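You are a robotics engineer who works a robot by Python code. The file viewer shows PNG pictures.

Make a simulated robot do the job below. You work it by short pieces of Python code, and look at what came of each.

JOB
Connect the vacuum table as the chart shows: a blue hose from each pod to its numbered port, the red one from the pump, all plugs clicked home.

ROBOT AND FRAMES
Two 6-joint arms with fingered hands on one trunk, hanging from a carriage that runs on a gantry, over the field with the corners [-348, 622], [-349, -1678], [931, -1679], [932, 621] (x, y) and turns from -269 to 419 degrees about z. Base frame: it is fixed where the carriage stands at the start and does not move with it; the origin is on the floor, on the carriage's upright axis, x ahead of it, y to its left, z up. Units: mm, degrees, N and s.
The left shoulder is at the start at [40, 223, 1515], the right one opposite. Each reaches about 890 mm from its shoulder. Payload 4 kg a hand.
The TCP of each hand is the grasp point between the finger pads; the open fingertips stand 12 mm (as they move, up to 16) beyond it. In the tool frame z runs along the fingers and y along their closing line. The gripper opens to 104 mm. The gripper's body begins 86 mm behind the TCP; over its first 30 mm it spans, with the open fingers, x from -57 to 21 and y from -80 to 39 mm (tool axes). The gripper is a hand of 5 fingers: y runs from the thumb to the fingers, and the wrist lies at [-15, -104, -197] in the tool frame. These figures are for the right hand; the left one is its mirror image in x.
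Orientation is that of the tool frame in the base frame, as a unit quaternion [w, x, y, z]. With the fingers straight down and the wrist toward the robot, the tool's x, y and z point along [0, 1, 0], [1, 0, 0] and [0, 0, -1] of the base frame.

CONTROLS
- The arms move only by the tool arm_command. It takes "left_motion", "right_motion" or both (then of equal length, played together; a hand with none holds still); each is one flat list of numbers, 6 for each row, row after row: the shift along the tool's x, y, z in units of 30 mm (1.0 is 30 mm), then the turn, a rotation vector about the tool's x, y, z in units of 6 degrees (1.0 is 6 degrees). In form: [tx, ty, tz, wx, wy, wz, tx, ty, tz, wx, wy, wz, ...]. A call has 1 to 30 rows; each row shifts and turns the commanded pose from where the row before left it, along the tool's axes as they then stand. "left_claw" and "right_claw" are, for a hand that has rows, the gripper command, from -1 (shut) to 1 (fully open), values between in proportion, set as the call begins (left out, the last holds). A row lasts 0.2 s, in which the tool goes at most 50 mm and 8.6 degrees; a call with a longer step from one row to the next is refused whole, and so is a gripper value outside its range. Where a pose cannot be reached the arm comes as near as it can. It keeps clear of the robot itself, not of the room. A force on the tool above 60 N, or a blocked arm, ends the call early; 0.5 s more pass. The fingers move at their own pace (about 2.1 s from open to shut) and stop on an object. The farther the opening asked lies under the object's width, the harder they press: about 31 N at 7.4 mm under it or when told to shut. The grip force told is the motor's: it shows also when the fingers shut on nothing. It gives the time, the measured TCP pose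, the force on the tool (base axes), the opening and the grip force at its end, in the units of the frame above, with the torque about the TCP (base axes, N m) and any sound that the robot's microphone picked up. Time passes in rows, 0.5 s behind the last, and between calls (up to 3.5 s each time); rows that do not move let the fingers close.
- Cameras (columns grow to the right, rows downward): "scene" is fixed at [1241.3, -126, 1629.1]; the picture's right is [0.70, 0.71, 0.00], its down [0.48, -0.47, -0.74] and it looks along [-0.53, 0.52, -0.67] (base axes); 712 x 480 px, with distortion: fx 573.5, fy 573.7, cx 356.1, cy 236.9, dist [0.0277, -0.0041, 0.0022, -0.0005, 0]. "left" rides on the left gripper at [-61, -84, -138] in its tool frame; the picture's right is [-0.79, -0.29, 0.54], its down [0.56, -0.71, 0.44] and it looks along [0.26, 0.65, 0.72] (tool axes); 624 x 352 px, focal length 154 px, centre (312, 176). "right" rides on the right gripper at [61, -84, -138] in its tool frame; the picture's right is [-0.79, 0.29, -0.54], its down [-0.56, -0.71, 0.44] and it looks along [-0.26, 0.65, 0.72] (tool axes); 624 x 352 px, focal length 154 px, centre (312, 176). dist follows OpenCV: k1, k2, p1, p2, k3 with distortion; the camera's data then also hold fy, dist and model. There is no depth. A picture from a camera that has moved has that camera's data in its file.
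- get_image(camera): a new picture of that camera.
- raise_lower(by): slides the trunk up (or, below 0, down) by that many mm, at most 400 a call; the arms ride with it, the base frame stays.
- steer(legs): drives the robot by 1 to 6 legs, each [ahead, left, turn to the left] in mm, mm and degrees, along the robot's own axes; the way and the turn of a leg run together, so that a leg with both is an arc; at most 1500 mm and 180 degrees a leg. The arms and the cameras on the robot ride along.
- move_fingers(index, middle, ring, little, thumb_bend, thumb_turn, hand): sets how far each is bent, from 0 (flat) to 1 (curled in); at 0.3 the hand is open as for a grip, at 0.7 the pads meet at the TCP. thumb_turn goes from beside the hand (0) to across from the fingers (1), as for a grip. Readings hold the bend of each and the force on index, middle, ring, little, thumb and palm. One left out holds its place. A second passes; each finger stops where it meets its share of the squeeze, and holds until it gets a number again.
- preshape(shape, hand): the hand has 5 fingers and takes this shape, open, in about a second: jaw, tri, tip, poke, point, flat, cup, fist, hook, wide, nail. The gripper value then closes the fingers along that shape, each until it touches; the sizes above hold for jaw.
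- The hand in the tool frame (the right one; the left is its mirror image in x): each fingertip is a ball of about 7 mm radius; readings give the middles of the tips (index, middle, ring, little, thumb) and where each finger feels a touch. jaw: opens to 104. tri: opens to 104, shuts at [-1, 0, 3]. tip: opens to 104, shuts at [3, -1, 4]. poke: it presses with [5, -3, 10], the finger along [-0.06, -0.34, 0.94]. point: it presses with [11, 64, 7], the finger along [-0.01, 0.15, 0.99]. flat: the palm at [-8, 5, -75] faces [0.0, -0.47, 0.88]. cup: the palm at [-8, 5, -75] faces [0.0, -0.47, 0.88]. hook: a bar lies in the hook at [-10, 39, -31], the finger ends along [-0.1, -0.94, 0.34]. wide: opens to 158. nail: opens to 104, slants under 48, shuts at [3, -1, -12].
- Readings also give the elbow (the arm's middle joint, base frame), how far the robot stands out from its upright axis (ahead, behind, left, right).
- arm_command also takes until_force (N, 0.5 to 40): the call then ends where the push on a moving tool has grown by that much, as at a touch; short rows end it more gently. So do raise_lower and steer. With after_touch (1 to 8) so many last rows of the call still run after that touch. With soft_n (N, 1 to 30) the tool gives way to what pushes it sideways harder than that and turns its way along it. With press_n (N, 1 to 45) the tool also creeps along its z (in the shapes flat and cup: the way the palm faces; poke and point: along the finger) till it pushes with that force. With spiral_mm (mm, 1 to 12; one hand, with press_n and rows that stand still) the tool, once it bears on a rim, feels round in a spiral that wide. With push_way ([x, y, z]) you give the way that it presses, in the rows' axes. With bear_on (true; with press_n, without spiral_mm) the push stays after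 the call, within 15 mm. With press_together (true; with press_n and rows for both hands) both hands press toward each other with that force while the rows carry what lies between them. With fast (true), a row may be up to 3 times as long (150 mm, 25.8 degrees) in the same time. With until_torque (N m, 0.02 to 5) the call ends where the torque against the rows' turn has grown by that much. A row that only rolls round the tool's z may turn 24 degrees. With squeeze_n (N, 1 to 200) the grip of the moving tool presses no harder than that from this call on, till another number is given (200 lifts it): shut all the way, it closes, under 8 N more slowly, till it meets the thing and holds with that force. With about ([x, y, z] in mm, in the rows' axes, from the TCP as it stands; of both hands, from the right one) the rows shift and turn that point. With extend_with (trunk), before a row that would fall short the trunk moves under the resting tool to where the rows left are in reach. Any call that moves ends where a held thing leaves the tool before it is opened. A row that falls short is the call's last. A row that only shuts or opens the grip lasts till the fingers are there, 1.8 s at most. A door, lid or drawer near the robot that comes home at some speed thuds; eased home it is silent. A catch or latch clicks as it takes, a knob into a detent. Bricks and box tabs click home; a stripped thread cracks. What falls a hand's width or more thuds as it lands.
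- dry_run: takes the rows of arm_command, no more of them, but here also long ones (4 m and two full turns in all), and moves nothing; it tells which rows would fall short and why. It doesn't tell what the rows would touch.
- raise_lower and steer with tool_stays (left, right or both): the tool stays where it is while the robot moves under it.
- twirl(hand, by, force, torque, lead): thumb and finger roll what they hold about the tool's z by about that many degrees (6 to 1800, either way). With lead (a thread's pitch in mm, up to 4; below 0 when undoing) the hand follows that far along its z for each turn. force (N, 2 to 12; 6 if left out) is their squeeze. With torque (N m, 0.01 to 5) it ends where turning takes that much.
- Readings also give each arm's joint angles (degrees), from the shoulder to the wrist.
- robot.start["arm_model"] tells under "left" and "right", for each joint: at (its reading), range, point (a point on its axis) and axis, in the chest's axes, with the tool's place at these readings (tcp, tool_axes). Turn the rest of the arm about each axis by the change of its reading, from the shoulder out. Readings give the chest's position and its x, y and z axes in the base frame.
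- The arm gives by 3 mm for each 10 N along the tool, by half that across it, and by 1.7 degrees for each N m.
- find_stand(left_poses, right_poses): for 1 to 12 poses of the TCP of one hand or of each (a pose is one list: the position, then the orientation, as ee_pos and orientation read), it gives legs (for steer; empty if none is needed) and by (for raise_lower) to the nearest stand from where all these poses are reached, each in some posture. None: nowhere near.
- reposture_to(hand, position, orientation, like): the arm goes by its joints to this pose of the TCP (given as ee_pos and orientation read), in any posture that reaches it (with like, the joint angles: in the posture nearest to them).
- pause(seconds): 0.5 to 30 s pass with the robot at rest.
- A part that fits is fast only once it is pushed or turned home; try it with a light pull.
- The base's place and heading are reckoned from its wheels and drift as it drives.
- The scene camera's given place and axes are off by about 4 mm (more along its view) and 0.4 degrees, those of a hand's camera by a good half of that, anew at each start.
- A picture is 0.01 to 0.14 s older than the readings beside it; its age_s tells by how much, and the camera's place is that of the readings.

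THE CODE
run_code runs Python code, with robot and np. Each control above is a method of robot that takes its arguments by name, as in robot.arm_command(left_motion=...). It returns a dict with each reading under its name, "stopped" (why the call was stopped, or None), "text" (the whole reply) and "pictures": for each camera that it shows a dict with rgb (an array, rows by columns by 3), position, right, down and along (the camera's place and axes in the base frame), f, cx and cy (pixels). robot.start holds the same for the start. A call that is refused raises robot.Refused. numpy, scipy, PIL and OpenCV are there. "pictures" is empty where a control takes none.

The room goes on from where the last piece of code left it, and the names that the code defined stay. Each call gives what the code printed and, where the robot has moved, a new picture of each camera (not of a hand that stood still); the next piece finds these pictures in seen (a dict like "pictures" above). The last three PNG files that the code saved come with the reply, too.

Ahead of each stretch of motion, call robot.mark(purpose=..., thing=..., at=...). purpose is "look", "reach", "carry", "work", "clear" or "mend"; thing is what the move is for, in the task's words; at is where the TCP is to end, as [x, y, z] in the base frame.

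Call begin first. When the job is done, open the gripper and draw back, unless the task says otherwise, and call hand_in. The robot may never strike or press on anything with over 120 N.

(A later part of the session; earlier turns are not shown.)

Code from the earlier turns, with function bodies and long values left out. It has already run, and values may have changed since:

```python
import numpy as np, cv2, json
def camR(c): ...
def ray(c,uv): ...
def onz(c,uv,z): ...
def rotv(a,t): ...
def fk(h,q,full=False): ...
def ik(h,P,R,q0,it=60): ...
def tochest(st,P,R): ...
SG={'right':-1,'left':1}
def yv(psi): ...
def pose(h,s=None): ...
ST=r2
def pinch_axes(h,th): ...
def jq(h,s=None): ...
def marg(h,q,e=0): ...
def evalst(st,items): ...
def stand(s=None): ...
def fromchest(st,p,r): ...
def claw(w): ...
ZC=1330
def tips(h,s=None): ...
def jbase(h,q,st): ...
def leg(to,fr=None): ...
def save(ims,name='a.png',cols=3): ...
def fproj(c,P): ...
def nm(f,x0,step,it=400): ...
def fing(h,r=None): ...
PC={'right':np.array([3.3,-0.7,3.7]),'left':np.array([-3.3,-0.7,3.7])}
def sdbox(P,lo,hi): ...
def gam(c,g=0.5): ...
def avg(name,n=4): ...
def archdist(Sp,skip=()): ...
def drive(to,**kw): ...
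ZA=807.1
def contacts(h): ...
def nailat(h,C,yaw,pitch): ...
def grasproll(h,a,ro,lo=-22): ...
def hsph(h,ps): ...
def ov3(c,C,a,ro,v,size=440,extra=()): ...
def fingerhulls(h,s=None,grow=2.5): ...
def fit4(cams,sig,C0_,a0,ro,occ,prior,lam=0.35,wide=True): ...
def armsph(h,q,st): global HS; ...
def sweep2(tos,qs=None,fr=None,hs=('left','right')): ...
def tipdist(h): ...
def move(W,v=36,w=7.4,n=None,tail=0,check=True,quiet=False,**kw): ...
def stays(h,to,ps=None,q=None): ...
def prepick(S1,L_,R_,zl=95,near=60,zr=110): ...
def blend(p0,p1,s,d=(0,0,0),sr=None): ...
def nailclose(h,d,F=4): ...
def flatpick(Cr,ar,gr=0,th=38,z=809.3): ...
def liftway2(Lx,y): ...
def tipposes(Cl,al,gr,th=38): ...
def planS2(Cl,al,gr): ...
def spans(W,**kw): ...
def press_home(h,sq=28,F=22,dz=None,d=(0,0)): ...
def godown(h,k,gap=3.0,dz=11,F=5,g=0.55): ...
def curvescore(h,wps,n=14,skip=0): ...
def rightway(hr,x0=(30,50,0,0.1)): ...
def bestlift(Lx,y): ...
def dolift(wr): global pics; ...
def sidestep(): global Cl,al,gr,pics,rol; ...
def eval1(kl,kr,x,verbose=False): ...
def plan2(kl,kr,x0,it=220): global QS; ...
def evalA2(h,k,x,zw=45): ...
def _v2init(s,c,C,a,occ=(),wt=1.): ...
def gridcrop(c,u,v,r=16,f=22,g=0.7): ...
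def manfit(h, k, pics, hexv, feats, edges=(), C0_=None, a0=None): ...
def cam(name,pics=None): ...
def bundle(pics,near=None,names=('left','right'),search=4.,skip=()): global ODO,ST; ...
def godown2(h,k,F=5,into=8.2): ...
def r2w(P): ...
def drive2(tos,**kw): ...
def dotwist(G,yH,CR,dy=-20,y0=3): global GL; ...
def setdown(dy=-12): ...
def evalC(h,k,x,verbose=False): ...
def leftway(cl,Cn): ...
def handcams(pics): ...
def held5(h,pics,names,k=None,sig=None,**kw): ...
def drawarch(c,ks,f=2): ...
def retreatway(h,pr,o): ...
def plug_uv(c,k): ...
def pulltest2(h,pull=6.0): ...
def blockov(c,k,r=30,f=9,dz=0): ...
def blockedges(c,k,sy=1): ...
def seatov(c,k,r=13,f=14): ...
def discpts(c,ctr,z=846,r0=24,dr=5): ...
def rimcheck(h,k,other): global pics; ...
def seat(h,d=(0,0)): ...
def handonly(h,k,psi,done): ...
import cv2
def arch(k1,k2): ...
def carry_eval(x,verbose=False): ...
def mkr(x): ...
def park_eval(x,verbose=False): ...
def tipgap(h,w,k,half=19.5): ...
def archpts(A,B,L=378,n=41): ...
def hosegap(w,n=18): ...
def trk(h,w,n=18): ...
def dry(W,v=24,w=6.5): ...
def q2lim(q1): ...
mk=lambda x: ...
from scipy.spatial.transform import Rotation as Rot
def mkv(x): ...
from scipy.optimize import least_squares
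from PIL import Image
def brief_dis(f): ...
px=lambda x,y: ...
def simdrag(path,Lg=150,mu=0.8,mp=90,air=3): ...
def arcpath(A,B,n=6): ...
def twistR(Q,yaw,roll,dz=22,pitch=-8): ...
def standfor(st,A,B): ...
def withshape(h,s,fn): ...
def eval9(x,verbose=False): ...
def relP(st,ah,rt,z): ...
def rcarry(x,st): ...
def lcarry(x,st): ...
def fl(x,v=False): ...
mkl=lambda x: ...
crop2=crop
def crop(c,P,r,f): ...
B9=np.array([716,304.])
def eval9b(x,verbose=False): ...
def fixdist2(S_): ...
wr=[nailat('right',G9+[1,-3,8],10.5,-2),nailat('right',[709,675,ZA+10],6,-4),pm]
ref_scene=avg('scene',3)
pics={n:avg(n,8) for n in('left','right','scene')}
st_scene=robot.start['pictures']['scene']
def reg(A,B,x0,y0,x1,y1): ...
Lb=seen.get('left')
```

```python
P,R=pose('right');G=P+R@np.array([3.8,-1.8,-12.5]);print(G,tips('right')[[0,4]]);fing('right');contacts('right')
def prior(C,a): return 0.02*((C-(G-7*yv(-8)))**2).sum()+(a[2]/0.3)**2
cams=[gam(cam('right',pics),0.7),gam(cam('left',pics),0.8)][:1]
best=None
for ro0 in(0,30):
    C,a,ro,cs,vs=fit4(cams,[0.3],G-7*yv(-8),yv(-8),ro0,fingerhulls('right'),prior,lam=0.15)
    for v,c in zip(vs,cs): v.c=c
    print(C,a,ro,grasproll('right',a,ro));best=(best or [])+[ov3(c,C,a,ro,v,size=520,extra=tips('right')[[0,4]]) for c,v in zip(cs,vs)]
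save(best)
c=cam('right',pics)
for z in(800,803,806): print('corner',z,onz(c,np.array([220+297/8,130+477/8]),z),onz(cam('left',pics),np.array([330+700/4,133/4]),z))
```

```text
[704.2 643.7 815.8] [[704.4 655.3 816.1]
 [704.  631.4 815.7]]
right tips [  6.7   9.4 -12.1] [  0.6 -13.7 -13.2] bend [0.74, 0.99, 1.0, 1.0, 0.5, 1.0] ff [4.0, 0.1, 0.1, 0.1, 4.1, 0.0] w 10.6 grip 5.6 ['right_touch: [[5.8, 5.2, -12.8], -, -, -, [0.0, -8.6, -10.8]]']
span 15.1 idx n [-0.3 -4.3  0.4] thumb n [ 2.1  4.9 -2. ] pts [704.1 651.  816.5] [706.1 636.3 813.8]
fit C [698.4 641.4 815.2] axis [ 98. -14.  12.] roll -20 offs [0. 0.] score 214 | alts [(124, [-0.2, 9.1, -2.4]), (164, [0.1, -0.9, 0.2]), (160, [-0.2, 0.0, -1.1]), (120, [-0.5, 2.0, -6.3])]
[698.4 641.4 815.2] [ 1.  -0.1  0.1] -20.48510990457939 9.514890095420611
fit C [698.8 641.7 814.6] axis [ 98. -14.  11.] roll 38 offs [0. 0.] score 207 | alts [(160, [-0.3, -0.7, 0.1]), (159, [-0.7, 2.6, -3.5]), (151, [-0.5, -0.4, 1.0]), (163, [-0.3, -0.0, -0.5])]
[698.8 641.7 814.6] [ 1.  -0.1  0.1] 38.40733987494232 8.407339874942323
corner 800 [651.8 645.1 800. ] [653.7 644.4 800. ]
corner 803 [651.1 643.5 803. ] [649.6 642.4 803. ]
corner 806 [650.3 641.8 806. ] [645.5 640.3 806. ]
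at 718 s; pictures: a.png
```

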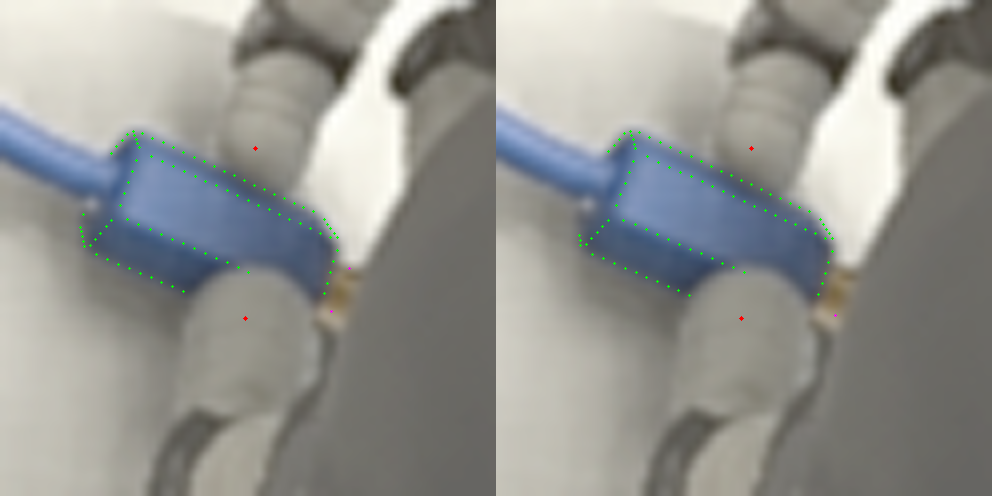

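```python
from scipy import ndimage as ndi
def rings(p,box,f=4,amin=60):
    x0,y0,x1,y1=box;im=crop2(p,x0,y0,x1,y1,f).astype('f');g=(im[...,1]-im[...,0]>6)&(im[...,1]-im[...,2]>6);out=[]
    L,n=ndi.label(g)
    for i in range(1,n+1):
        ys,xs=np.nonzero(L==i)
        if len(xs)<amin*f: continue
        e=cv2.fitEllipse(np.c_[xs,ys].astype('f'));out.append((round(x0+(e[0][0]+.5)/f-.5,2),round(y0+(e[0][1]+.5)/f-.5,2),round(e[1][0]/f,1),round(e[1][1]/f,1),len(xs)))
    return out
print(rings(pics['scene'],(300,55,430,175),6,25));print(rings(pics['left'],(190,0,470,200),4,40))
Image.fromarray(crop2(pics['scene'],285,20,485,230,5)).save('s1.png');Image.fromarray(crop2(pics['left'],130,0,530,260,3)).save('s2.png')
```

```text
[(333.37, 75.98, 15.2, 26.5, 932), (334.15, 72.07, 13.4, 19.4, 1328), (372.42, 91.93, 15.0, 19.8, 3667), (318.84, 125.87, 22.5, 63.3, 737), (415.14, 113.79, 16.9, 21.1, 4930), (322.49, 104.59, 12.5, 16.5, 975), (359.42, 124.57, 14.6, 19.2, 3102), (311.18, 133.78, 12.6, 17.8, 1952), (400.5, 147.82, 16.4, 20.2, 4053), (346.93, 155.82, 14.0, 18.7, 2339)]
[(399.85, 11.76, 31.4, 41.8, 4217), (287.82, 38.48, 32.7, 40.4, 5706), (327.48, 87.44, 29.4, 33.5, 3394), (225.85, 111.93, 28.8, 34.2, 3530), (358.1, 132.35, 29.6, 38.9, 775), (195.32, 125.4, 4.2, 5.1, 380), (356.44, 132.62, 16.4, 21.6, 558), (275.56, 141.68, 3.5, 10.7, 415)]
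at 718 s; pictures: s1.png, s2.png
```

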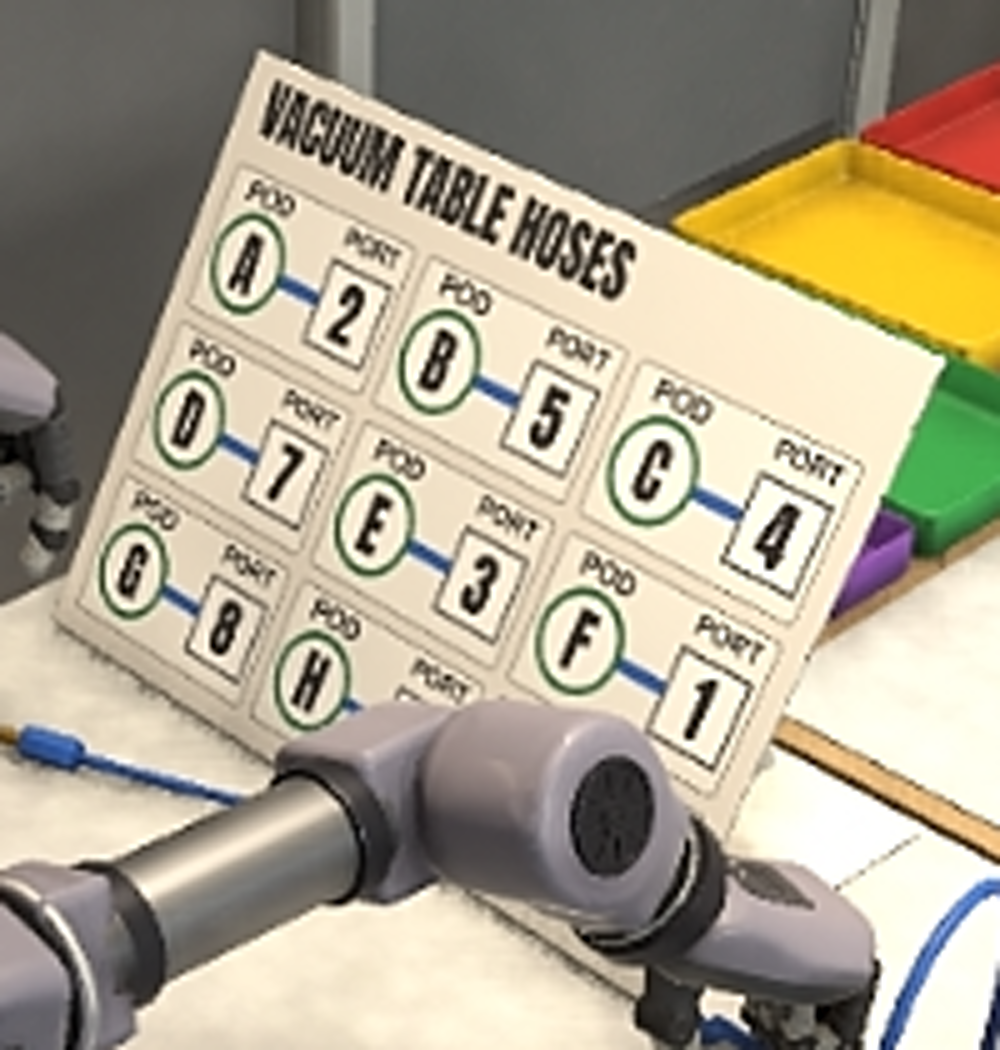

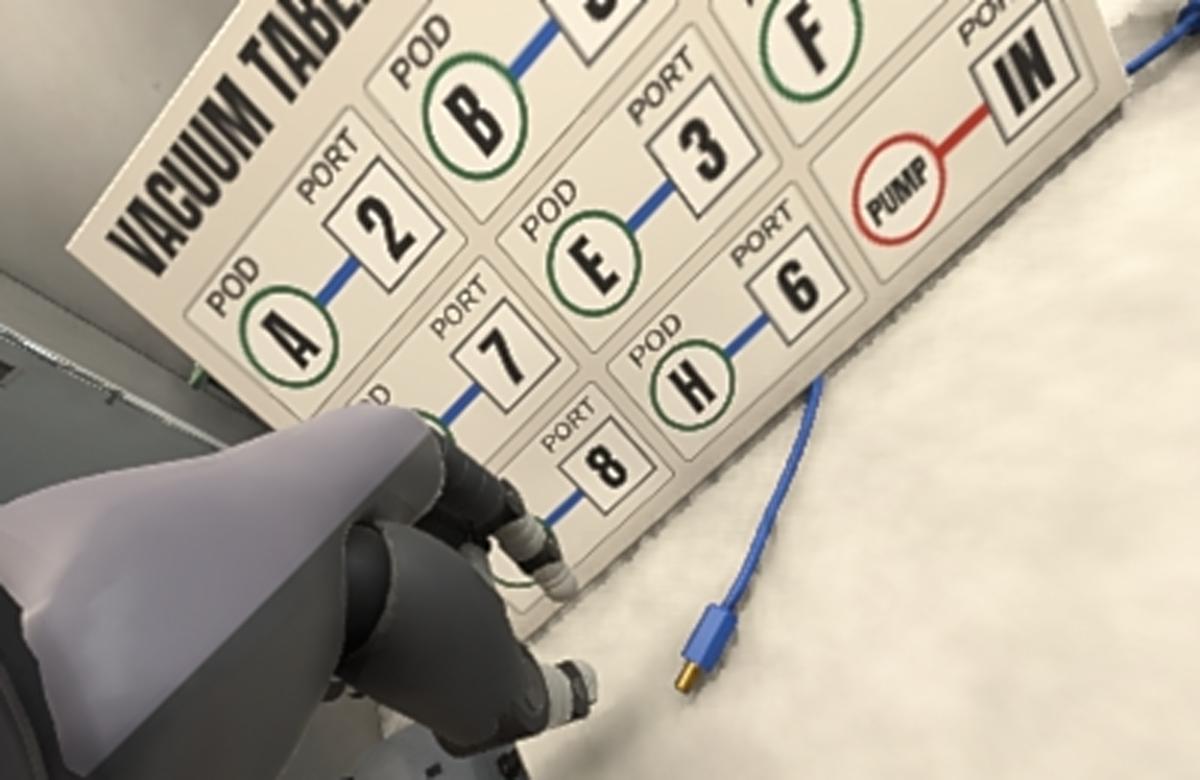

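```python
sc=lambda x,y:np.array([285+(x+.5)/5-.5,20+(y+.5)/5-.5]);lf=lambda x,y:np.array([130+(x+.5)/3-.5,(y+.5)/3-.5])
GRID={'A':(0,2),'B':(1,2),'C':(2,2),'D':(0,1),'E':(1,1),'F':(2,1),'G':(0,0),'H':(1,0),'P':(2,0)}
OBS=[('scene','TL',sc(260,48)),('scene','TR',sc(946,357)),('scene','BL',sc(52,617)),('scene','A',sc(248,263)),('scene','B',np.array([372.42,91.93])),('scene','C',np.array([415.14,113.79])),('scene','D',sc(190,419)),('scene','E',np.array([359.42,124.57])),('scene','F',np.array([400.5,147.82])),('scene','G',np.array([311.18,133.78])),('scene','H',np.array([346.93,155.82])),
('left','TL',lf(66,249)),('left','BR',np.array([330+703/4,130/4])),('left','A',np.array([225.85,111.93])),('left','B',np.array([287.82,38.48])),('left','E',np.array([327.48,87.44])),('left','F',np.array([399.85,11.76])),('left','H',lf(692,385)),('left','P',lf(899,190)),('right','BR',np.array([220+297/8,130+477/8]))]
def cframe(x):
    Rm=rotv([0,0,1],x[3])@rotv([0,1,0],x[5])@rotv([1,0,0],x[4]);return np.array(x[:3]),Rm
def cpt(x,k):
    O,Rm=cframe(x);W,H=x[6:8];uv={'BL':(0,0),'BR':(W,0),'TL':(0,H),'TR':(W,H)}.get(k) or (x[8]+GRID[k][0]*x[9],x[10]+GRID[k][1]*x[11])
    return O+Rm[:,0]*uv[0]+Rm[:,1]*uv[1]
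CAMS={n:cam(n,pics) for n in('scene','left','right')}
def res(x): return np.concatenate([fproj(CAMS[n],cpt(x,k))[0]-u+(x[12:14] if n=='scene' else 0) for n,k,u in OBS]+[x[12:14]*0.4])
rr=least_squares(res,[234,654,802,0,60,0,416,300,45,133,50,75,0,0]);xC=rr.x;print(np.round(xC,1),np.abs(rr.fun).max())
for k in('BL','BR','TL','TR'): print(k,cpt(xC,k))
```

```text
[229.6 655.8 805.1  -1.8  60.    0.1 421.1 301.7  42.1 135.3  45.9  81.6  -0.8  -0.6] 0.7324980089312589
BL [229.6 655.8 805.1]
BR [650.5 642.5 804.3]
TL [ 234.9  806.6 1066.3]
TR [ 655.7  793.3 1065.6]
at 718 s; pictures: none, as the robot has not moved
```

```python
def tri(obs):
    A=np.zeros((3,3));b=np.zeros(3)
    for c,uv in obs:
        o,d=ray(c,np.array(uv,float));d=d/np.linalg.norm(d);M=np.eye(3)-np.outer(d,d);A+=M;b+=M@o
    return np.linalg.solve(A,b)
print('socket',tri([(CAMS['scene'],(215,108)),(CAMS['left'],(215,293))]),'bin handle',tri([(CAMS['scene'],(249,127)),(CAMS['left'],(246,272))]))
OC,RC=cframe(xC);eU,eV,eN=RC[:,0],RC[:,1],RC[:,2];print(eU,eV,eN)
def chartpose(v,al,du=0,depth_=15,yawo=0):
    z=eU*np.cos(np.radians(al))-eV*np.sin(np.radians(al));y=-eN
    pt,yt=pinch_axes('left',0);R=np.array([z,y,np.cross(z,y)]).T@np.array([pt,yt,np.cross(pt,yt)])
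    G=OC+eV*v+eU*(depth_+du)-eN*1.0;return G-R@PC['left'],R
print(pinch_axes('left',0),pinch_axes('left',38))
def bestq(h,st,p,n=14):
    rs=np.random.RandomState(1);b=(-999,None)
    for i in range(n):
        q0=jq(h) if i==0 else np.array([rs.uniform(0,60),rs.uniform(-10,40),rs.uniform(20,100),rs.uniform(-150,150),rs.choice([-1,1])*rs.uniform(30,90),rs.uniform(-150,150)])
        q,e=ik(h,*tochest(st,*p),q0,60);m=marg(h,q,e)
        if m>b[0]+0.01: b=(m,q)
    return b
for al in(0,25,50):
    for du in(0,-180):
        p=chartpose(110,al,du);q,e=ik('left',*tochest(stand(),*p),jq('left'),80);m,qb=bestq('left',stand(),p,6);print(al,du,np.round(p[0]),'near %.1f'%marg('left',q,e),np.round(q),'best %.1f'%m,np.round(qb),'wrist',np.round(p[0]+p[1]@[15,-104,-197]))
```

```text
socket [-762.  1001.7  372.2] bin handle [-107.2  741.5  672.2]
[ 1. -0. -0.] [0.  0.5 0.9] [-0.  -0.9  0.5]
(array([0., 0., 1.]), array([-0.2,  1. ,  0. ])) (array([0.6, 0.1, 0.8]), array([-0.2,  1. ,  0. ]))
0 0 [243. 710. 897.] near -50.0 [ 43.  20.  34.  84. -73.  31.] best -50.0 [ 43.  20.  34.  84. -73.  31.] wrist [ 43. 629. 956.]
0 -180 [ 63. 715. 897.] near -50.0 [ 39.  32.  39.  95. -96.  33.] best -50.0 [ 39.  32.  39.  95. -96.  33.] wrist [-137.  635.  957.]
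25 0 [242. 711. 899.] near -50.0 [ 54.  17.  26.  57. -76.  25.] best -50.0 [ 54.  17.  26.  57. -76.  25.] wrist [  65.  671. 1029.]
25 -180 [ 62. 716. 899.] near -50.0 [ 52.  28.  29.  62. -96.  15.] best -50.0 [ 52.  28.  29.  62. -96.  15.] wrist [-115.  676. 1030.]
50 0 [242. 712. 900.] near -50.0 [ 61.  11.  19.  31. -76.  21.] best -50.0 [ 61.  11.  19.  31. -76.  21.] wrist [ 121.  703. 1088.]
50 -180 [ 62. 717. 901.] near -50.0 [ 63.  23.  16.  35. -84.   4.] best -50.0 [ 63.  23.  16.  35. -84.   4.] wrist [ -59.  708. 1088.]
at 718 s; pictures: none, as the robot has not moved
```

```python
p=chartpose(110,25,0);print(np.round(p[1].T@p[1],4),np.linalg.det(p[1]));q,e=ik('left',*tochest(stand(),*p),jq('left'),200);print(q,e,fromchest(stand(),*fk('left',q)),p)
```

```text
[[ 1. -0. -0.]
 [-0.  1. -0.]
 [-0. -0.  1.]] 0.9999999999999999
[ 53.8  16.6  25.5  56.7 -76.3  25.2] 24.084152235619083 (array([248. , 696.1, 903.3]), array([[-0.4, -0.1,  0.9],
       [-0.6,  0.7, -0.3],
       [-0.7, -0.7, -0.4]])) (array([241.8, 710.6, 898.5]), array([[-0.4, -0.1,  0.9],
       [-0.6,  0.7, -0.2],
       [-0.7, -0.7, -0.4]]))
at 718 s; pictures: none, as the robot has not moved
```

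```python
qC=[40,20,45,70,-80,28]
def evalC9(x,verbose=False):
    st=(x[0],x[1],x[2],ZC);v,al=x[3],x[4]
    ml,ql=evalst(st,[('left',[chartpose(v,al,d) for d in(0,-90,-190)],qC)])
    PR=[nailat('right',[704,644,ZA+9],0,-4),nailat('right',[728,660,ZA+14],4,-4),nailat('right',[722,500,ZA+14],-18,-4)]
    mr,qr=evalst(st,[('right',PR,jq('right'))]);ar=min(archdist(armsph('right',q,st)) for q in qr)
    if verbose: print(np.round(x),'mL %.1f mR %.1f arch %.0f'%(ml,mr,ar),[np.round(q).tolist() for q in ql+qr])
    return -min(ml,5)-min(mr,4)+0.2*max(0,30-ar)+0.3*max(0,x[1]-85)+0.02*abs(v-100)+0.05*abs(al-12)+0.004*np.hypot(x[0]-460,x[1]-28)+0.3*max(0,85-v)
r=nm(evalC9,[400,70,86,100,10],[30,15,5,10,8],260);evalC9(r.x,True);xS=r.x
print([l for l in ST['text'].split('\n') if 'stands out' in l or 'upright' in l or 'reach' in l])
```

```text
[348.  84.  82. 100.  12.] mL 10.1 mR 9.5 arch 61 [[25.0, 13.0, 70.0, 64.0, -71.0, 50.0], [27.0, 23.0, 61.0, 75.0, -73.0, 43.0], [41.0, 30.0, 32.0, 81.0, -79.0, 24.0], [18.0, -1.0, 72.0, -12.0, -50.0, 12.0], [22.0, 2.0, 68.0, -4.0, -49.0, 5.0], [-4.0, -1.0, 98.0, -24.0, -58.0, 31.0]]
['stands out: [691.0, 94.0, 285.0, 288.0]']
at 718 s; pictures: none, as the robot has not moved
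```

```python
st0=stand();Pn,Rn=pose('right');Gn=Pn+Rn@np.array([3.8,-1.8,-12.5])
for tgt in([705,675,-2],[705,675,-5],[705,680,-3],[705,670,-4],[705,685,0]):
    s=standfor(st0,np.array([Gn[0],Gn[1],0]),np.array(tgt,float));print(tgt,np.round(s),end=' ');evalC9([s[0],s[1],s[2],100,12],True)
    sweep2(s,hs=('left',))
```

```text
[705, 675, -2] [ 440.   68.   83. 1330.] [440.  68.  83. 100.  12.] mL -12.0 mR -5.6 arch 61 [[32.0, 22.0, 54.0, 74.0, -74.0, 40.0], [44.0, 28.0, 30.0, 79.0, -79.0, 24.0], [58.0, 32.0, 5.0, 75.0, -91.0, 8.0], [19.0, -12.0, 68.0, -26.0, -48.0, 18.0], [22.0, -8.0, 66.0, -18.0, -48.0, 11.0], [-4.0, -16.0, 95.0, -39.0, -55.0, 31.0]]
 sweep left chart 38 arches [498, 498, 498, 498, 498, 498, 498, 498, 498, 498] min 498 fixed 73
[705, 675, -5] [ 409.   83.   80. 1330.] [409.  83.  80. 100.  12.] mL -6.3 mR -3.5 arch 61 [[22.0, 23.0, 68.0, 75.0, -70.0, 48.0], [28.0, 31.0, 54.0, 84.0, -74.0, 36.0], [40.0, 37.0, 30.0, 86.0, -85.0, 20.0], [19.0, -11.0, 69.0, -22.0, -48.0, 13.0], [22.0, -8.0, 67.0, -14.0, -48.0, 6.0], [-4.0, -14.0, 96.0, -35.0, -55.0, 27.0]]
 sweep left chart 19 arches [498, 499, 499, 500, 500, 501, 501, 501, 502, 502] min 498 fixed 73
[705, 680, -3] [ 429.   78.   82. 1330.] [429.  78.  82. 100.  12.] mL -10.6 mR -5.0 arch 61 [[27.0, 23.0, 62.0, 75.0, -72.0, 43.0], [36.0, 30.0, 41.0, 81.0, -77.0, 29.0], [49.0, 34.0, 16.0, 80.0, -89.0, 14.0], [18.0, -12.0, 70.0, -25.0, -49.0, 16.0], [21.0, -8.0, 68.0, -17.0, -49.0, 9.0], [-5.0, -16.0, 96.0, -38.0, -55.0, 30.0]]
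 sweep left chart 27 arches [498, 498, 499, 499, 499, 499, 499, 499, 499, 499] min 498 fixed 73
[705, 670, -4] [ 419.   73.   81. 1330.] [419.  73.  81. 100.  12.] mL -10.3 mR -4.1 arch 61 [[27.0, 23.0, 62.0, 74.0, -72.0, 44.0], [35.0, 30.0, 44.0, 82.0, -76.0, 31.0], [47.0, 35.0, 19.0, 81.0, -87.0, 16.0], [20.0, -11.0, 68.0, -24.0, -48.0, 15.0], [23.0, -8.0, 65.0, -16.0, -48.0, 8.0], [-3.0, -15.0, 95.0, -36.0, -55.0, 29.0]]
 sweep left chart 30 arches [498, 499, 499, 499, 500, 500, 500, 501, 501, 501] min 498 fixed 73
[705, 685, 0] [ 461.   69.   85. 1330.] [461.  69.  85. 100.  12.] mL -14.8 mR -7.3 arch 61 [[36.0, 21.0, 47.0, 74.0, -75.0, 35.0], [46.0, 27.0, 27.0, 77.0, -81.0, 22.0], [60.0, 31.0, 2.0, 72.0, -94.0, 5.0], [17.0, -13.0, 70.0, -28.0, -49.0, 20.0], [20.0, -9.0, 69.0, -20.0, -49.0, 13.0], [-6.0, -18.0, 96.0, -42.0, -55.0, 33.0]]
 sweep left chart 41 arches [498, 497, 496, 496, 495, 494, 494, 493, 493, 492] min 491 fixed 73
at 718 s; pictures: none, as the robot has not moved
```

```python
def chartdist(Sp,du=0):
    Q=Sp[:,:3]-(OC+eU*du)
    return (np.minimum(sdbox(np.c_[Q@eU,Q@eV,Q@eN],(0,-5,-4),(421,302,0)),sdbox(np.c_[Q@eU,Q@np.cross([0,0,1.],eU),Q[:,2]],(0,0,-6),(421,186,0)))-Sp[:,3]).min()
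for s in([348,84,82],[360,70,85],[360,75,87],[350,65,85],[370,70,88],[370,60,90],[340,55,86]):
    evalC9(s+[100,12],True);sweep2((*s,ZC),hs=('left',))
```

```text
[348  84  82 100  12] mL 10.9 mR 9.0 arch 61 [[24.0, 14.0, 70.0, 65.0, -70.0, 51.0], [27.0, 23.0, 62.0, 76.0, -73.0, 43.0], [39.0, 31.0, 35.0, 81.0, -79.0, 25.0], [19.0, -2.0, 71.0, -12.0, -49.0, 11.0], [22.0, 2.0, 68.0, -4.0, -49.0, 4.0], [-4.0, -2.0, 98.0, -24.0, -58.0, 30.0]]
 sweep left chart 30 arches [498, 504, 511, 517, 524, 530, 536, 542, 549, 555] min 498 fixed 73
[360  70  85 100  12] mL -5.3 mR 10.0 arch 61 [[31.0, 11.0, 60.0, 63.0, -72.0, 45.0], [36.0, 20.0, 48.0, 72.0, -75.0, 36.0], [46.0, 27.0, 27.0, 77.0, -81.0, 22.0], [18.0, -0.0, 71.0, -13.0, -50.0, 15.0], [22.0, 3.0, 68.0, -5.0, -49.0, 8.0], [-4.0, -1.0, 98.0, -25.0, -59.0, 34.0]]
 sweep left chart 54 arches [498, 504, 511, 519, 526, 533, 540, 547, 554, 561] min 498 fixed 73
[360  75  87 100  12] mL -5.4 mR 12.3 arch 61 [[32.0, 9.0, 59.0, 62.0, -72.0, 45.0], [37.0, 18.0, 47.0, 71.0, -75.0, 35.0], [47.0, 25.0, 27.0, 75.0, -82.0, 22.0], [16.0, 2.0, 75.0, -12.0, -51.0, 16.0], [19.0, 5.0, 71.0, -4.0, -50.0, 9.0], [-7.0, 2.0, 100.0, -24.0, -60.0, 36.0]]
 sweep left chart 59 arches [498, 505, 513, 520, 528, 536, 544, 551, 559, 567] min 498 fixed 73
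[350  65  85 100  12] mL -5.2 mR 11.7 arch 61 [[32.0, 10.0, 59.0, 62.0, -71.0, 45.0], [37.0, 19.0, 47.0, 71.0, -74.0, 36.0], [47.0, 26.0, 27.0, 76.0, -81.0, 22.0], [19.0, 1.0, 70.0, -12.0, -49.0, 14.0], [23.0, 4.0, 66.0, -4.0, -48.0, 7.0], [-3.0, 1.0, 97.0, -24.0, -59.0, 34.0]]
 sweep left chart 60 arches [498, 505, 513, 521, 529, 537, 545, 553, 561, 569] min 498 fixed 73
[370  70  88 100  12] mL -6.7 mR 11.6 arch 61 [[35.0, 9.0, 54.0, 62.0, -72.0, 42.0], [43.0, 17.0, 38.0, 70.0, -75.0, 31.0], [55.0, 23.0, 13.0, 72.0, -81.0, 15.0], [16.0, 1.0, 75.0, -13.0, -51.0, 17.0], [19.0, 5.0, 72.0, -5.0, -50.0, 11.0], [-7.0, 1.0, 100.0, -25.0, -60.0, 37.0]]
 sweep left chart 64 arches [498, 505, 512, 519, 527, 534, 541, 549, 557, 564] min 498 fixed 73
[370  60  90 100  12] mL -7.6 mR 13.3 arch 61 [[41.0, 6.0, 44.0, 61.0, -71.0, 38.0], [50.0, 14.0, 26.0, 68.0, -74.0, 26.0], [63.0, 21.0, 2.0, 68.0, -80.0, 10.0], [16.0, 4.0, 74.0, -12.0, -51.0, 19.0], [19.0, 7.0, 71.0, -4.0, -50.0, 13.0], [-7.0, 3.0, 100.0, -25.0, -61.0, 40.0]]
 sweep left chart 74 arches [498, 506, 514, 522, 530, 538, 546, 555, 563, 571] min 498 fixed 73
[340  55  86 100  12] mL -5.8 mR 12.4 arch 61 [[36.0, 8.0, 53.0, 61.0, -70.0, 43.0], [42.0, 16.0, 39.0, 69.0, -73.0, 33.0], [54.0, 23.0, 14.0, 73.0, -79.0, 17.0], [21.0, 3.0, 68.0, -10.0, -48.0, 15.0], [25.0, 6.0, 63.0, -2.0, -47.0, 7.0], [-2.0, 3.0, 95.0, -22.0, -59.0, 36.0]]
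 sweep left chart 70 arches [498, 507, 516, 525, 534, 543, 552, 561, 570, 580] min 498 fixed 73
at 718 s; pictures: none, as the robot has not moved
```

```python
def stretch(h,st,p,q0):
    sh=jbase(h,q0,st)[0][1];d=p[0]+p[1]@[15*SG[h],-104,-197]-sh;d/=np.linalg.norm(d)
    for s in range(0,90,6):
        q,e=ik(h,*tochest(st,p[0]+d*s,p[1]),q0,40);q0=q
        if e>1: return s-6
    return 90
for s in([348,84,82],[320,75,83],[310,70,84],[300,75,85],[300,65,82]):
  for v,al in((100,12),(95,0)):
    st=(*s,ZC);print(s,v,al,[stretch('left',st,chartpose(v,al,d),qC) for d in(0,-190,-215)],end=' ');evalC9(s+[v,al],True)
  sweep2(st,hs=('left',));stays('right',st)
```

```text
[348, 84, 82] 100 12 [60, 0, -6] [348  84  82 100  12] mL 10.9 mR 9.0 arch 61 [[24.0, 14.0, 70.0, 65.0, -70.0, 51.0], [27.0, 23.0, 62.0, 76.0, -73.0, 43.0], [39.0, 31.0, 35.0, 81.0, -79.0, 25.0], [19.0, -2.0, 71.0, -12.0, -49.0, 11.0], [22.0, 2.0, 68.0, -4.0, -49.0, 4.0], [-4.0, -2.0, 98.0, -24.0, -58.0, 30.0]]
[348, 84, 82] 95 0 [54, -6, -6] [348  84  82  95   0] mL -1.0 mR 9.0 arch 61 [[21.0, 15.0, 68.0, 77.0, -63.0, 49.0], [24.0, 24.0, 58.0, 88.0, -67.0, 41.0], [45.0, 31.0, 18.0, 92.0, -79.0, 17.0], [19.0, -2.0, 71.0, -12.0, -49.0, 11.0], [22.0, 2.0, 68.0, -4.0, -49.0, 4.0], [-4.0, -2.0, 98.0, -24.0, -58.0, 30.0]]
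 sweep left chart 30 arches [498, 504, 511, 517, 524, 530, 536, 542, 549, 555] min 498 fixed 73
 stays right margin 2.4 chart 39 arches 81
[320, 75, 83] 100 12 [54, 6, -6] [320  75  83 100  12] mL 11.6 mR 12.5 arch 61 [[27.0, 9.0, 67.0, 60.0, -70.0, 50.0], [29.0, 19.0, 60.0, 71.0, -72.0, 44.0], [40.0, 27.0, 37.0, 78.0, -77.0, 28.0], [20.0, 2.0, 69.0, -8.0, -49.0, 11.0], [24.0, 5.0, 64.0, -0.0, -47.0, 3.0], [-3.0, 4.0, 96.0, -19.0, -58.0, 32.0]]
[320, 75, 83] 95 0 [48, 0, -6] [320  75  83  95   0] mL 8.4 mR 12.5 arch 61 [[24.0, 10.0, 65.0, 73.0, -63.0, 49.0], [26.0, 20.0, 57.0, 84.0, -67.0, 42.0], [41.0, 28.0, 27.0, 90.0, -75.0, 23.0], [20.0, 2.0, 69.0, -8.0, -49.0, 11.0], [24.0, 5.0, 64.0, -0.0, -47.0, 3.0], [-3.0, 4.0, 96.0, -19.0, -58.0, 32.0]]
 sweep left chart 53 arches [498, 507, 516, 525, 535, 544, 553, 562, 571, 580] min 498 fixed 73
 stays right margin 2.4 chart 39 arches 81
[310, 70, 84] 100 12 [48, 0, -6] [310  70  84 100  12] mL 10.2 mR 12.3 arch 61 [[29.0, 7.0, 64.0, 58.0, -70.0, 49.0], [32.0, 16.0, 57.0, 69.0, -72.0, 43.0], [43.0, 25.0, 32.0, 76.0, -77.0, 26.0], [21.0, 4.0, 68.0, -6.0, -48.0, 11.0], [25.0, 8.0, 63.0, 2.0, -47.0, 4.0], [-3.0, 7.0, 96.0, -18.0, -58.0, 34.0]]
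[310, 70, 84] 95 0 [42, -6, -6] [310  70  84  95   0] mL -0.7 mR 12.3 arch 61 [[26.0, 8.0, 62.0, 71.0, -63.0, 48.0], [29.0, 18.0, 55.0, 81.0, -67.0, 41.0], [51.0, 25.0, 10.0, 87.0, -76.0, 15.0], [21.0, 4.0, 68.0, -6.0, -48.0, 11.0], [25.0, 8.0, 63.0, 2.0, -47.0, 4.0], [-3.0, 7.0, 96.0, -18.0, -58.0, 34.0]]
 sweep left chart 61 arches [498, 508, 518, 529, 539, 550, 560, 571, 582, 592] min 498 fixed 73
 stays right margin 2.4 chart 39 arches 81
[300, 75, 85] 100 12 [48, 6, -6] [300  75  85 100  12] mL 12.3 mR 12.5 arch 61 [[29.0, 4.0, 64.0, 56.0, -70.0, 49.0], [31.0, 14.0, 59.0, 67.0, -73.0, 44.0], [40.0, 23.0, 39.0, 75.0, -77.0, 30.0], [19.0, 7.0, 70.0, -4.0, -49.0, 11.0], [23.0, 10.0, 65.0, 4.0, -47.0, 4.0], [-4.0, 10.0, 97.0, -16.0, -58.0, 36.0]]
[300, 75, 85] 95 0 [42, 0, -6] [300  75  85  95   0] mL 9.1 mR 12.5 arch 61 [[26.0, 6.0, 63.0, 69.0, -63.0, 48.0], [28.0, 16.0, 57.0, 79.0, -67.0, 42.0], [41.0, 24.0, 29.0, 88.0, -74.0, 25.0], [19.0, 7.0, 70.0, -4.0, -49.0, 11.0], [23.0, 10.0, 65.0, 4.0, -47.0, 4.0], [-4.0, 10.0, 97.0, -16.0, -58.0, 36.0]]
 sweep left chart 63 arches [498, 509, 520, 532, 543, 555, 567, 578, 590, 602] min 498 fixed 73
 stays right margin 2.4 chart 39 arches 81
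[300, 65, 82] 100 12 [48, 6, -6] [300  65  82 100  12] mL 12.4 mR 11.7 arch 61 [[28.0, 8.0, 65.0, 59.0, -69.0, 50.0], [30.0, 18.0, 59.0, 70.0, -71.0, 44.0], [39.0, 26.0, 39.0, 78.0, -76.0, 30.0], [24.0, 3.0, 63.0, -6.0, -47.0, 9.0], [28.0, 6.0, 58.0, 2.0, -45.0, 1.0], [0.0, 6.0, 93.0, -17.0, -58.0, 31.0]]
[300, 65, 82] 95 0 [42, 0, -6] [300  65  82  95   0] mL 8.9 mR 11.7 arch 61 [[25.0, 9.0, 64.0, 71.0, -61.0, 49.0], [27.0, 19.0, 57.0, 82.0, -65.0, 42.0], [40.0, 27.0, 29.0, 90.0, -74.0, 25.0], [24.0, 3.0, 63.0, -6.0, -47.0, 9.0], [28.0, 6.0, 58.0, 2.0, -45.0, 1.0], [0.0, 6.0, 93.0, -17.0, -58.0, 31.0]]
 sweep left chart 60 arches [498, 508, 519, 529, 539, 549, 559, 569, 579, 589] min 498 fixed 73
 stays right margin 2.4 chart 39 arches 81
at 718 s; pictures: none, as the robot has not moved
```

```python
for s in([260,78,85],[240,78,85],[240,75,82],[220,75,84]):
  for v,al in((100,12),(95,25),(95,35)):
    st=(*s,ZC);print(s,v,al,[stretch('left',st,chartpose(v,al,d),qC) for d in(0,-190,-230)],'mL %.1f'%evalst(st,[('left',[chartpose(v,al,d) for d in(10,-90,-190)],qC)])[0])
  print('   R',stretch('right',st,nailat('right',[735,665,ZA+14],4,-4),jq('right')));sweep2(st,hs=('left',));stays('right',st)
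S=hsph('left',chartpose(95,25,0));print(np.round([chartdist(s[None]) for s in S]),S[:,2].min())
```

```text
[260, 78, 85] 100 12 [48, 18, 6] mL 13.4
[260, 78, 85] 95 25 [48, 24, 12] mL 11.8
[260, 78, 85] 95 35 [48, 30, 18] mL 10.5
   R 54
 sweep left chart 66 arches [498, 512, 526, 541, 555, 570, 585, 600, 614, 629] min 498 fixed 73
 stays right margin 2.4 chart 39 arches 81
[240, 78, 85] 100 12 [48, 24, 12] mL 11.9
[240, 78, 85] 95 25 [48, 30, 18] mL 11.0
[240, 78, 85] 95 35 [48, 30, 24] mL 10.5
   R 42
 sweep left chart 68 arches [498, 513, 529, 545, 561, 578, 594, 610, 627, 643] min 498 fixed 73
 stays right margin 2.4 chart 39 arches 81
[240, 75, 82] 100 12 [60, 30, 18] mL 14.1
[240, 75, 82] 95 25 [60, 36, 24] mL 12.1
[240, 75, 82] 95 35 [54, 42, 30] mL 10.6
   R 30
 sweep left chart 64 arches [498, 512, 527, 542, 557, 571, 586, 600, 615, 630] min 498 fixed 73
 stays right margin 2.4 chart 39 arches 81
[220, 75, 84] 100 12 [48, 30, 18] mL 10.8
[220, 75, 84] 95 25 [48, 36, 24] mL 10.1
[220, 75, 84] 95 35 [42, 36, 30] mL 9.7
   R 30
 sweep left chart 69 arches [498, 515, 532, 549, 566, 584, 601, 619, 636, 654] min 498 fixed 73
 stays right margin 2.4 chart 39 arches 81
[ 10.  23.  29.  38.  40.  48.  12.  17.  34.  26.  16.  12.  32.  28.  46.  45.  60.  74.  62.  97. 113. 111. 147.  90.] 860.8780551798029
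at 718 s; pictures: none, as the robot has not moved
```

```python
Sc=(255,75,84,ZC);print(leg(Sc))
robot.mark(purpose='reach',thing='chart, left edge (it lies on the last hose)',at=[float(x) for x in chartpose(95,25,0)[0]])
r=drive(Sc,tool_stays='right');print(pose('right')[0],'dist %.1f'%tipdist('right'),r['stopped'])
pics={n:avg(n,4) for n in('left','right','scene')}
```

```text
[26.97245262620731, 209.09812347890755, -0.8823444444263373]
t 722.9 stopped: None | base [262.7, 72.6, 84.3] chest [261.3, 73.9, 1331.2]
   > right_touch: [[5.9, 5.1, -13.6], -, -, -, [1.1, -8.5, -13.2]]
[ 261.3   73.9   84.2 1331.2]
[712.5 645.1 803.7] dist 25.0 None
at 723 s; pictures: scene, right, left
```

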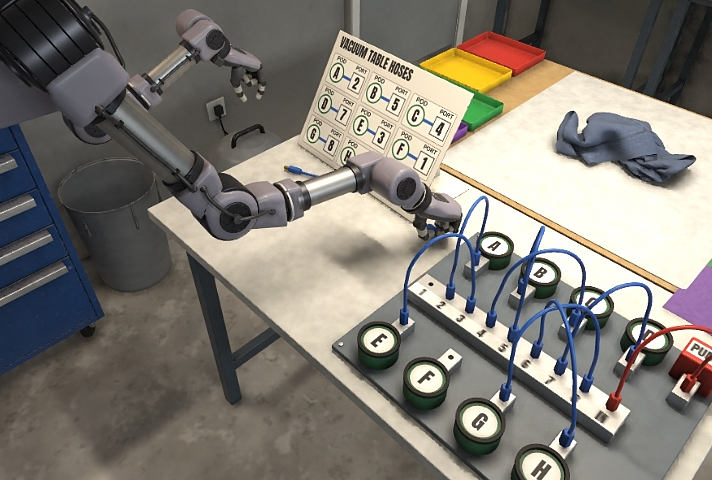

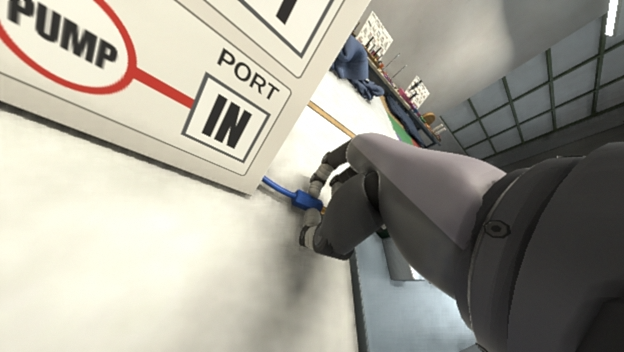

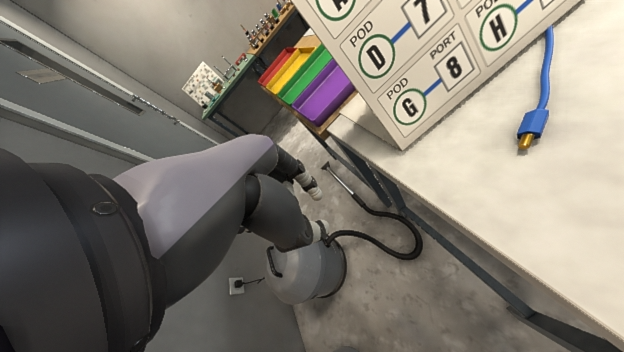

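```python
def ringat(p,u,r,f=5,red=False):
    x0,y0=max(0,int(u[0]-r)),max(0,int(u[1]-r));im=crop2(p,x0,y0,int(u[0]+r)+1,int(u[1]+r)+1,f).astype('f')
    g=((im[...,0]-im[...,1]>35)&(im[...,0]-im[...,2]>35)) if red else (im[...,1]-im[...,0]>2)&(im[...,1]-im[...,2]>4)
    ys,xs=np.nonzero(g)
    if len(xs)<40: return None
    U=np.c_[x0+(xs+.5)/f-.5,y0+(ys+.5)/f-.5];return U
def fitchart(pics,names,x0,extra=(),its=3,verbose=True):
    CM={n:cam(n,pics) for n in names};x=np.array(x0,float)
    for it in range(its):
        D=[];O,Rm=cframe(x)
        for n in names:
            c=CM[n];Hh,Ww=c['rgb'].shape[:2];im=cv2.resize(np.clip(pics[n]['rgb'],0,255).astype('uint8'),None,fx=3,fy=3,interpolation=cv2.INTER_CUBIC).astype('f')
            for red in(0,1):
                g=((im[...,0]-im[...,1]>40)&(im[...,0]-im[...,2]>40)) if red else (im[...,1]-im[...,0]>4)&(im[...,1]-im[...,2]>6)
                ys,xs=np.nonzero(g);U=np.c_[(xs+.5)/3-.5,(ys+.5)/3-.5][::2]
                if n=='scene': U=U-x[12:14]
                if not len(U): continue
                Rr=camR(c);d=np.c_[(U[:,0]-c['cx'])/c['f'],(U[:,1]-c['cy'])/c['f'],np.ones(len(U))]
                if 'dist' in c: r2=(d[:,:2]**2).sum(1);d[:,:2]/=(1+c['dist'][0]*r2)[:,None];d[:,1]-=c['dist'][2]*(r2+2*d[:,1]**2);d[:,0]-=2*c['dist'][2]*d[:,0]*d[:,1]
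                d=d@Rr.T;t=((O-c['position'])@Rm[:,2])/(d@Rm[:,2]);Q=(c['position']+d*t[:,None]-O)@Rm
                for k,(i,j) in GRID.items():
                    if (k=='P')!=bool(red): continue
                    cc=np.array([x[8]+i*x[9],x[10]+j*x[11]]);m=(t>0)&(np.abs(np.linalg.norm(Q[:,:2]-cc,axis=1)-x[14])<(14,8,5,5,5)[it])
                    if m.sum()>60: D.append((n,k,cc,d[m][::max(1,m.sum()//150)]))
        def res(y):
            z=x.copy();z[:6]=y[:6];z[14]=y[6];O,Rm=cframe(z);o=[]
            for n,k,cc,d in D:
                p=CM[n]['position']+(np.array([y[7],y[8],0]) if n=='scene' else 0);t=((O-p)@Rm[:,2])/(d@Rm[:,2]);Q=(p+d*t[:,None]-O)@Rm;o.append((np.linalg.norm(Q[:,:2]-cc,axis=1)-z[14])/np.sqrt(len(d))*3)
            for n,k,u in extra: o.append(fproj(CM[n],cpt(z,k))[0]-u)
            return np.concatenate(o+[[(y[4]-60)*1.0,y[5]*1.0,(y[2]-803.5)*0.3,(y[6]-x0[14])*1.0,y[7]*0.3,y[8]*0.3]])
        rr=least_squares(res,np.r_[x[:6],x[14],0,0]);x[:6]=rr.x[:6];x[14]=rr.x[6]
    if verbose: print('chart',np.round(x[:6],1),'r %.1f'%x[14],'scene off',rr.x[7:],'BR',cpt(x,'BR'),[n[0]+k for n,k,_,_ in D])
    return x
xC=np.r_[xC[:12],0,0,22.5]
Image.fromarray(np.hstack([crop2(pics['left'],380,125,430,175,12),crop2(pics['right'],225,170,275,220,12)])).save('s1.png')
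xC=fitchart(pics,['left','right','scene'],xC,its=4)
for n,k in(('left','BL'),('right','BR')): print(fproj(cam(n,pics),cpt(xC,k)))
```

```text
chart [229.3 659.2 803.9  -3.6  60.   -0.1] r 22.2 scene off [ 2.9 -2.9] BR [649.5 632.9 804.3] ['lA', 'lD', 'lG', 'lH', 'rP', 'sA', 'sB', 'sC', 'sD', 'sE', 'sF', 'sG', 'sH']
[[401.7 151.5]]
[[250.8 197.5]]
at 723 s; pictures: s1.png
```

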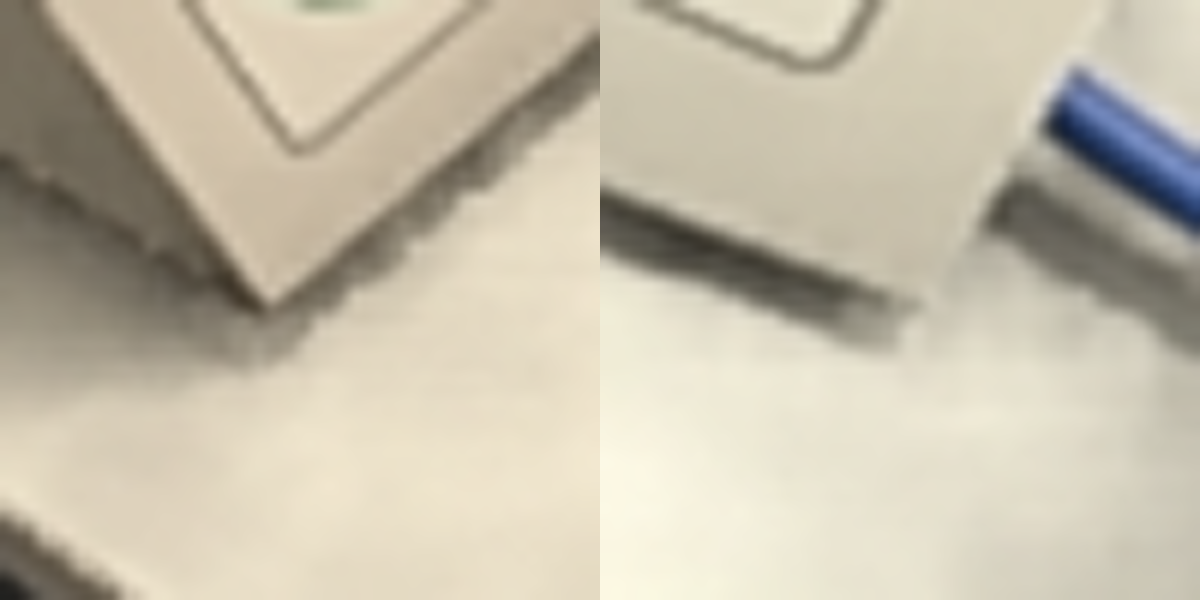

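```python
xC0=fitchart({'scene':st_scene},['scene'],np.r_[231,653,804,-0.7,60,0,xC[6:]],its=4)
xCs=fitchart(pics,['scene'],xC,its=4)
print('moved since start',np.round(xCs[:6]-xC0[:6],1))
OC,RC=cframe(xC);eU,eV,eN=RC[:,0],RC[:,1],RC[:,2]
pg=chartpose(95,25,-42);print(pg[0],pose('left')[0])
p0=pose('left');wl=[blend(p0,pg,0.55,(-15,12,6),0.7),pg];print(curvescore('left',wl),dry({'left':wl},34,7))
print(Rot.from_matrix(pg[1]@p0[1].T).magnitude()*57.3)
```

```text
chart [225.2 655.8 801.7  -1.1  59.9   0.1] r 22.4 scene off [0. 0.] BR [646.2 647.9 801.1] ['sA', 'sB', 'sC', 'sD', 'sE', 'sF', 'sG', 'sH', 'sP']
chart [223.6 664.4 802.   -3.4  59.9   0.1] r 22.3 scene off [ 0. -0.] BR [643.9 639.1 801.5] ['sA', 'sB', 'sC', 'sD', 'sE', 'sF', 'sG', 'sH']
moved since start [-1.6  8.6  0.3 -2.4  0.1 -0. ]
[200.4 708.8 884.3] [ 92.4 629.5 899.3]
(np.float64(5.910336830654374), np.float64(632.0974629426939), np.float64(45.621125079643086), np.float64(24.420479130445017), array([ 5.9,  8. , 10. , 10.4, 10.1, 10. ,  9.9, 10. , 10.2, 10.5, 10.9, 11.4, 12.1, 12.9])) every row is in reach
79.70842828135868
at 723 s; pictures: scene
```

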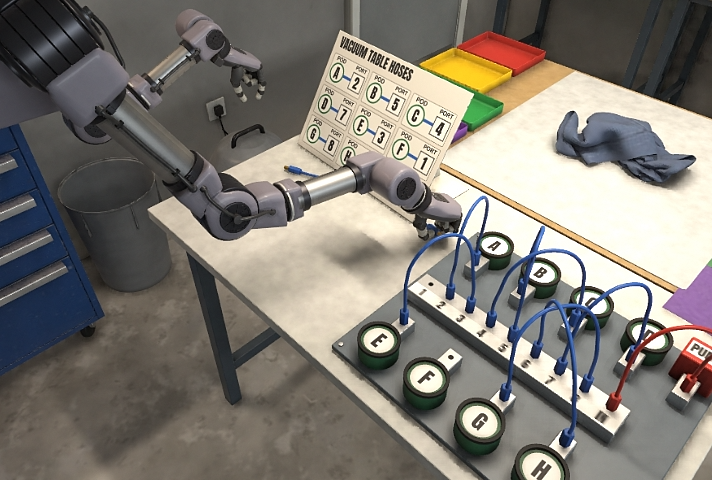

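```python
robot.mark(purpose='reach',thing='chart, left edge (it lies on the last hose)',at=[float(x) for x in chartpose(95,25,0)[0]])
r=move({'left':wl},v=30,w=7,left_claw=claw(32),tail=1);fing('left')
pics={n:avg(n,4) for n in('left','right','scene')}
xC=fitchart(pics,['left','right','scene'],xC,its=4);OC,RC=cframe(xC);eU,eV,eN=RC[:,0],RC[:,1],RC[:,2]
print('tips in chart frame',(tips('left')-OC)@RC)
```

```text
t 726.3 stopped: None | base [262.7, 72.6, 84.2] chest [261.3, 73.7, 1331.2]
  left pos [199.3, 708.5, 885.7] F [-0.3, -0.7, -0.3] M [0.05, 0.02, -0.04] w 29.2 grip 0.0 ff [0.0, 0.1, 0.0, 0.1, 0.1, 0.0] q [ 35.    3.2  59.5  45.7 -76.7  44.7]
   > right_touch: [[6.3, 4.9, -13.1], -, -, -, [1.3, -9.0, -13.3]]
   > left joints allow a turn about the tool's z of: [50.0, -40.0]
left tips [-8.6 23.8  5.1] [  0.8 -24.3   3.7] bend [0.57, 0.93, 0.95, 0.96, 0.58, 1.0] ff [0.0, 0.1, 0.0, 0.1, 0.1, 0.0] w 29.2 grip 0.0 []
chart [228.9 660.5 806.2  -3.8  59.9   0.1] r 22.2 scene off [ 0.9 -0.3] BR [649.1 633.  805.3] ['lA', 'lB', 'lC', 'lD', 'lE', 'rP', 'sA', 'sB', 'sC', 'sD', 'sE', 'sF', 'sG', 'sH']
tips in chart frame [[ -26.8   92.5  -25. ]
 [ -78.9  103.1    6.3]
 [ -93.2   93.    12.9]
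 [-105.8   82.4   19.3]
 [ -27.6   94.2   24. ]]
at 726 s; pictures: scene, left
```

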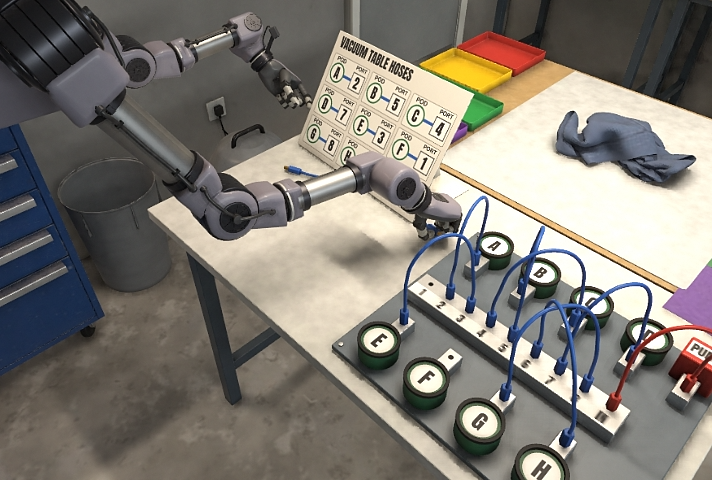

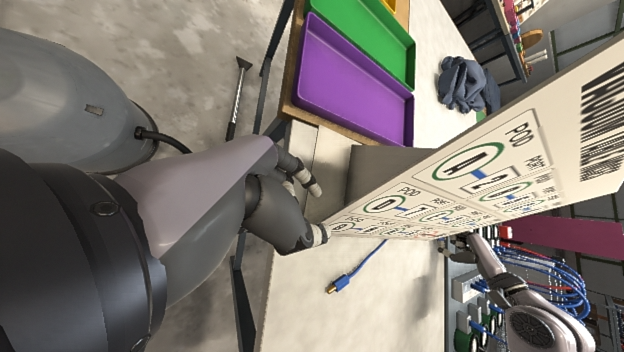

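```python
im=crop2(gam(pics['left'],0.7) if False else pics['left'],270,100,470,300,6);im=(255*(im/255.)**0.7).astype('uint8');Image.fromarray(im).save('s1.png')
c=cam('left',pics)
for uv in([351,146],[347,200],[430,150],[320,126],[311,175]): print(uv,onz(c,np.array(uv,float),801))
print(c['position'],(c['position']-OC)@RC)
```

```text
[351, 146] [327.7 835.3 801. ]
[347, 200] [328.2 723.2 801. ]
[430, 150] [675.  915.3 801. ]
[320, 126] [247.5 852.2 801. ]
[311, 175] [240. 759. 801.]
[ 109.5  721.3 1031.2] [-123.6  220.9   67.1]
at 726 s; pictures: s1.png
```

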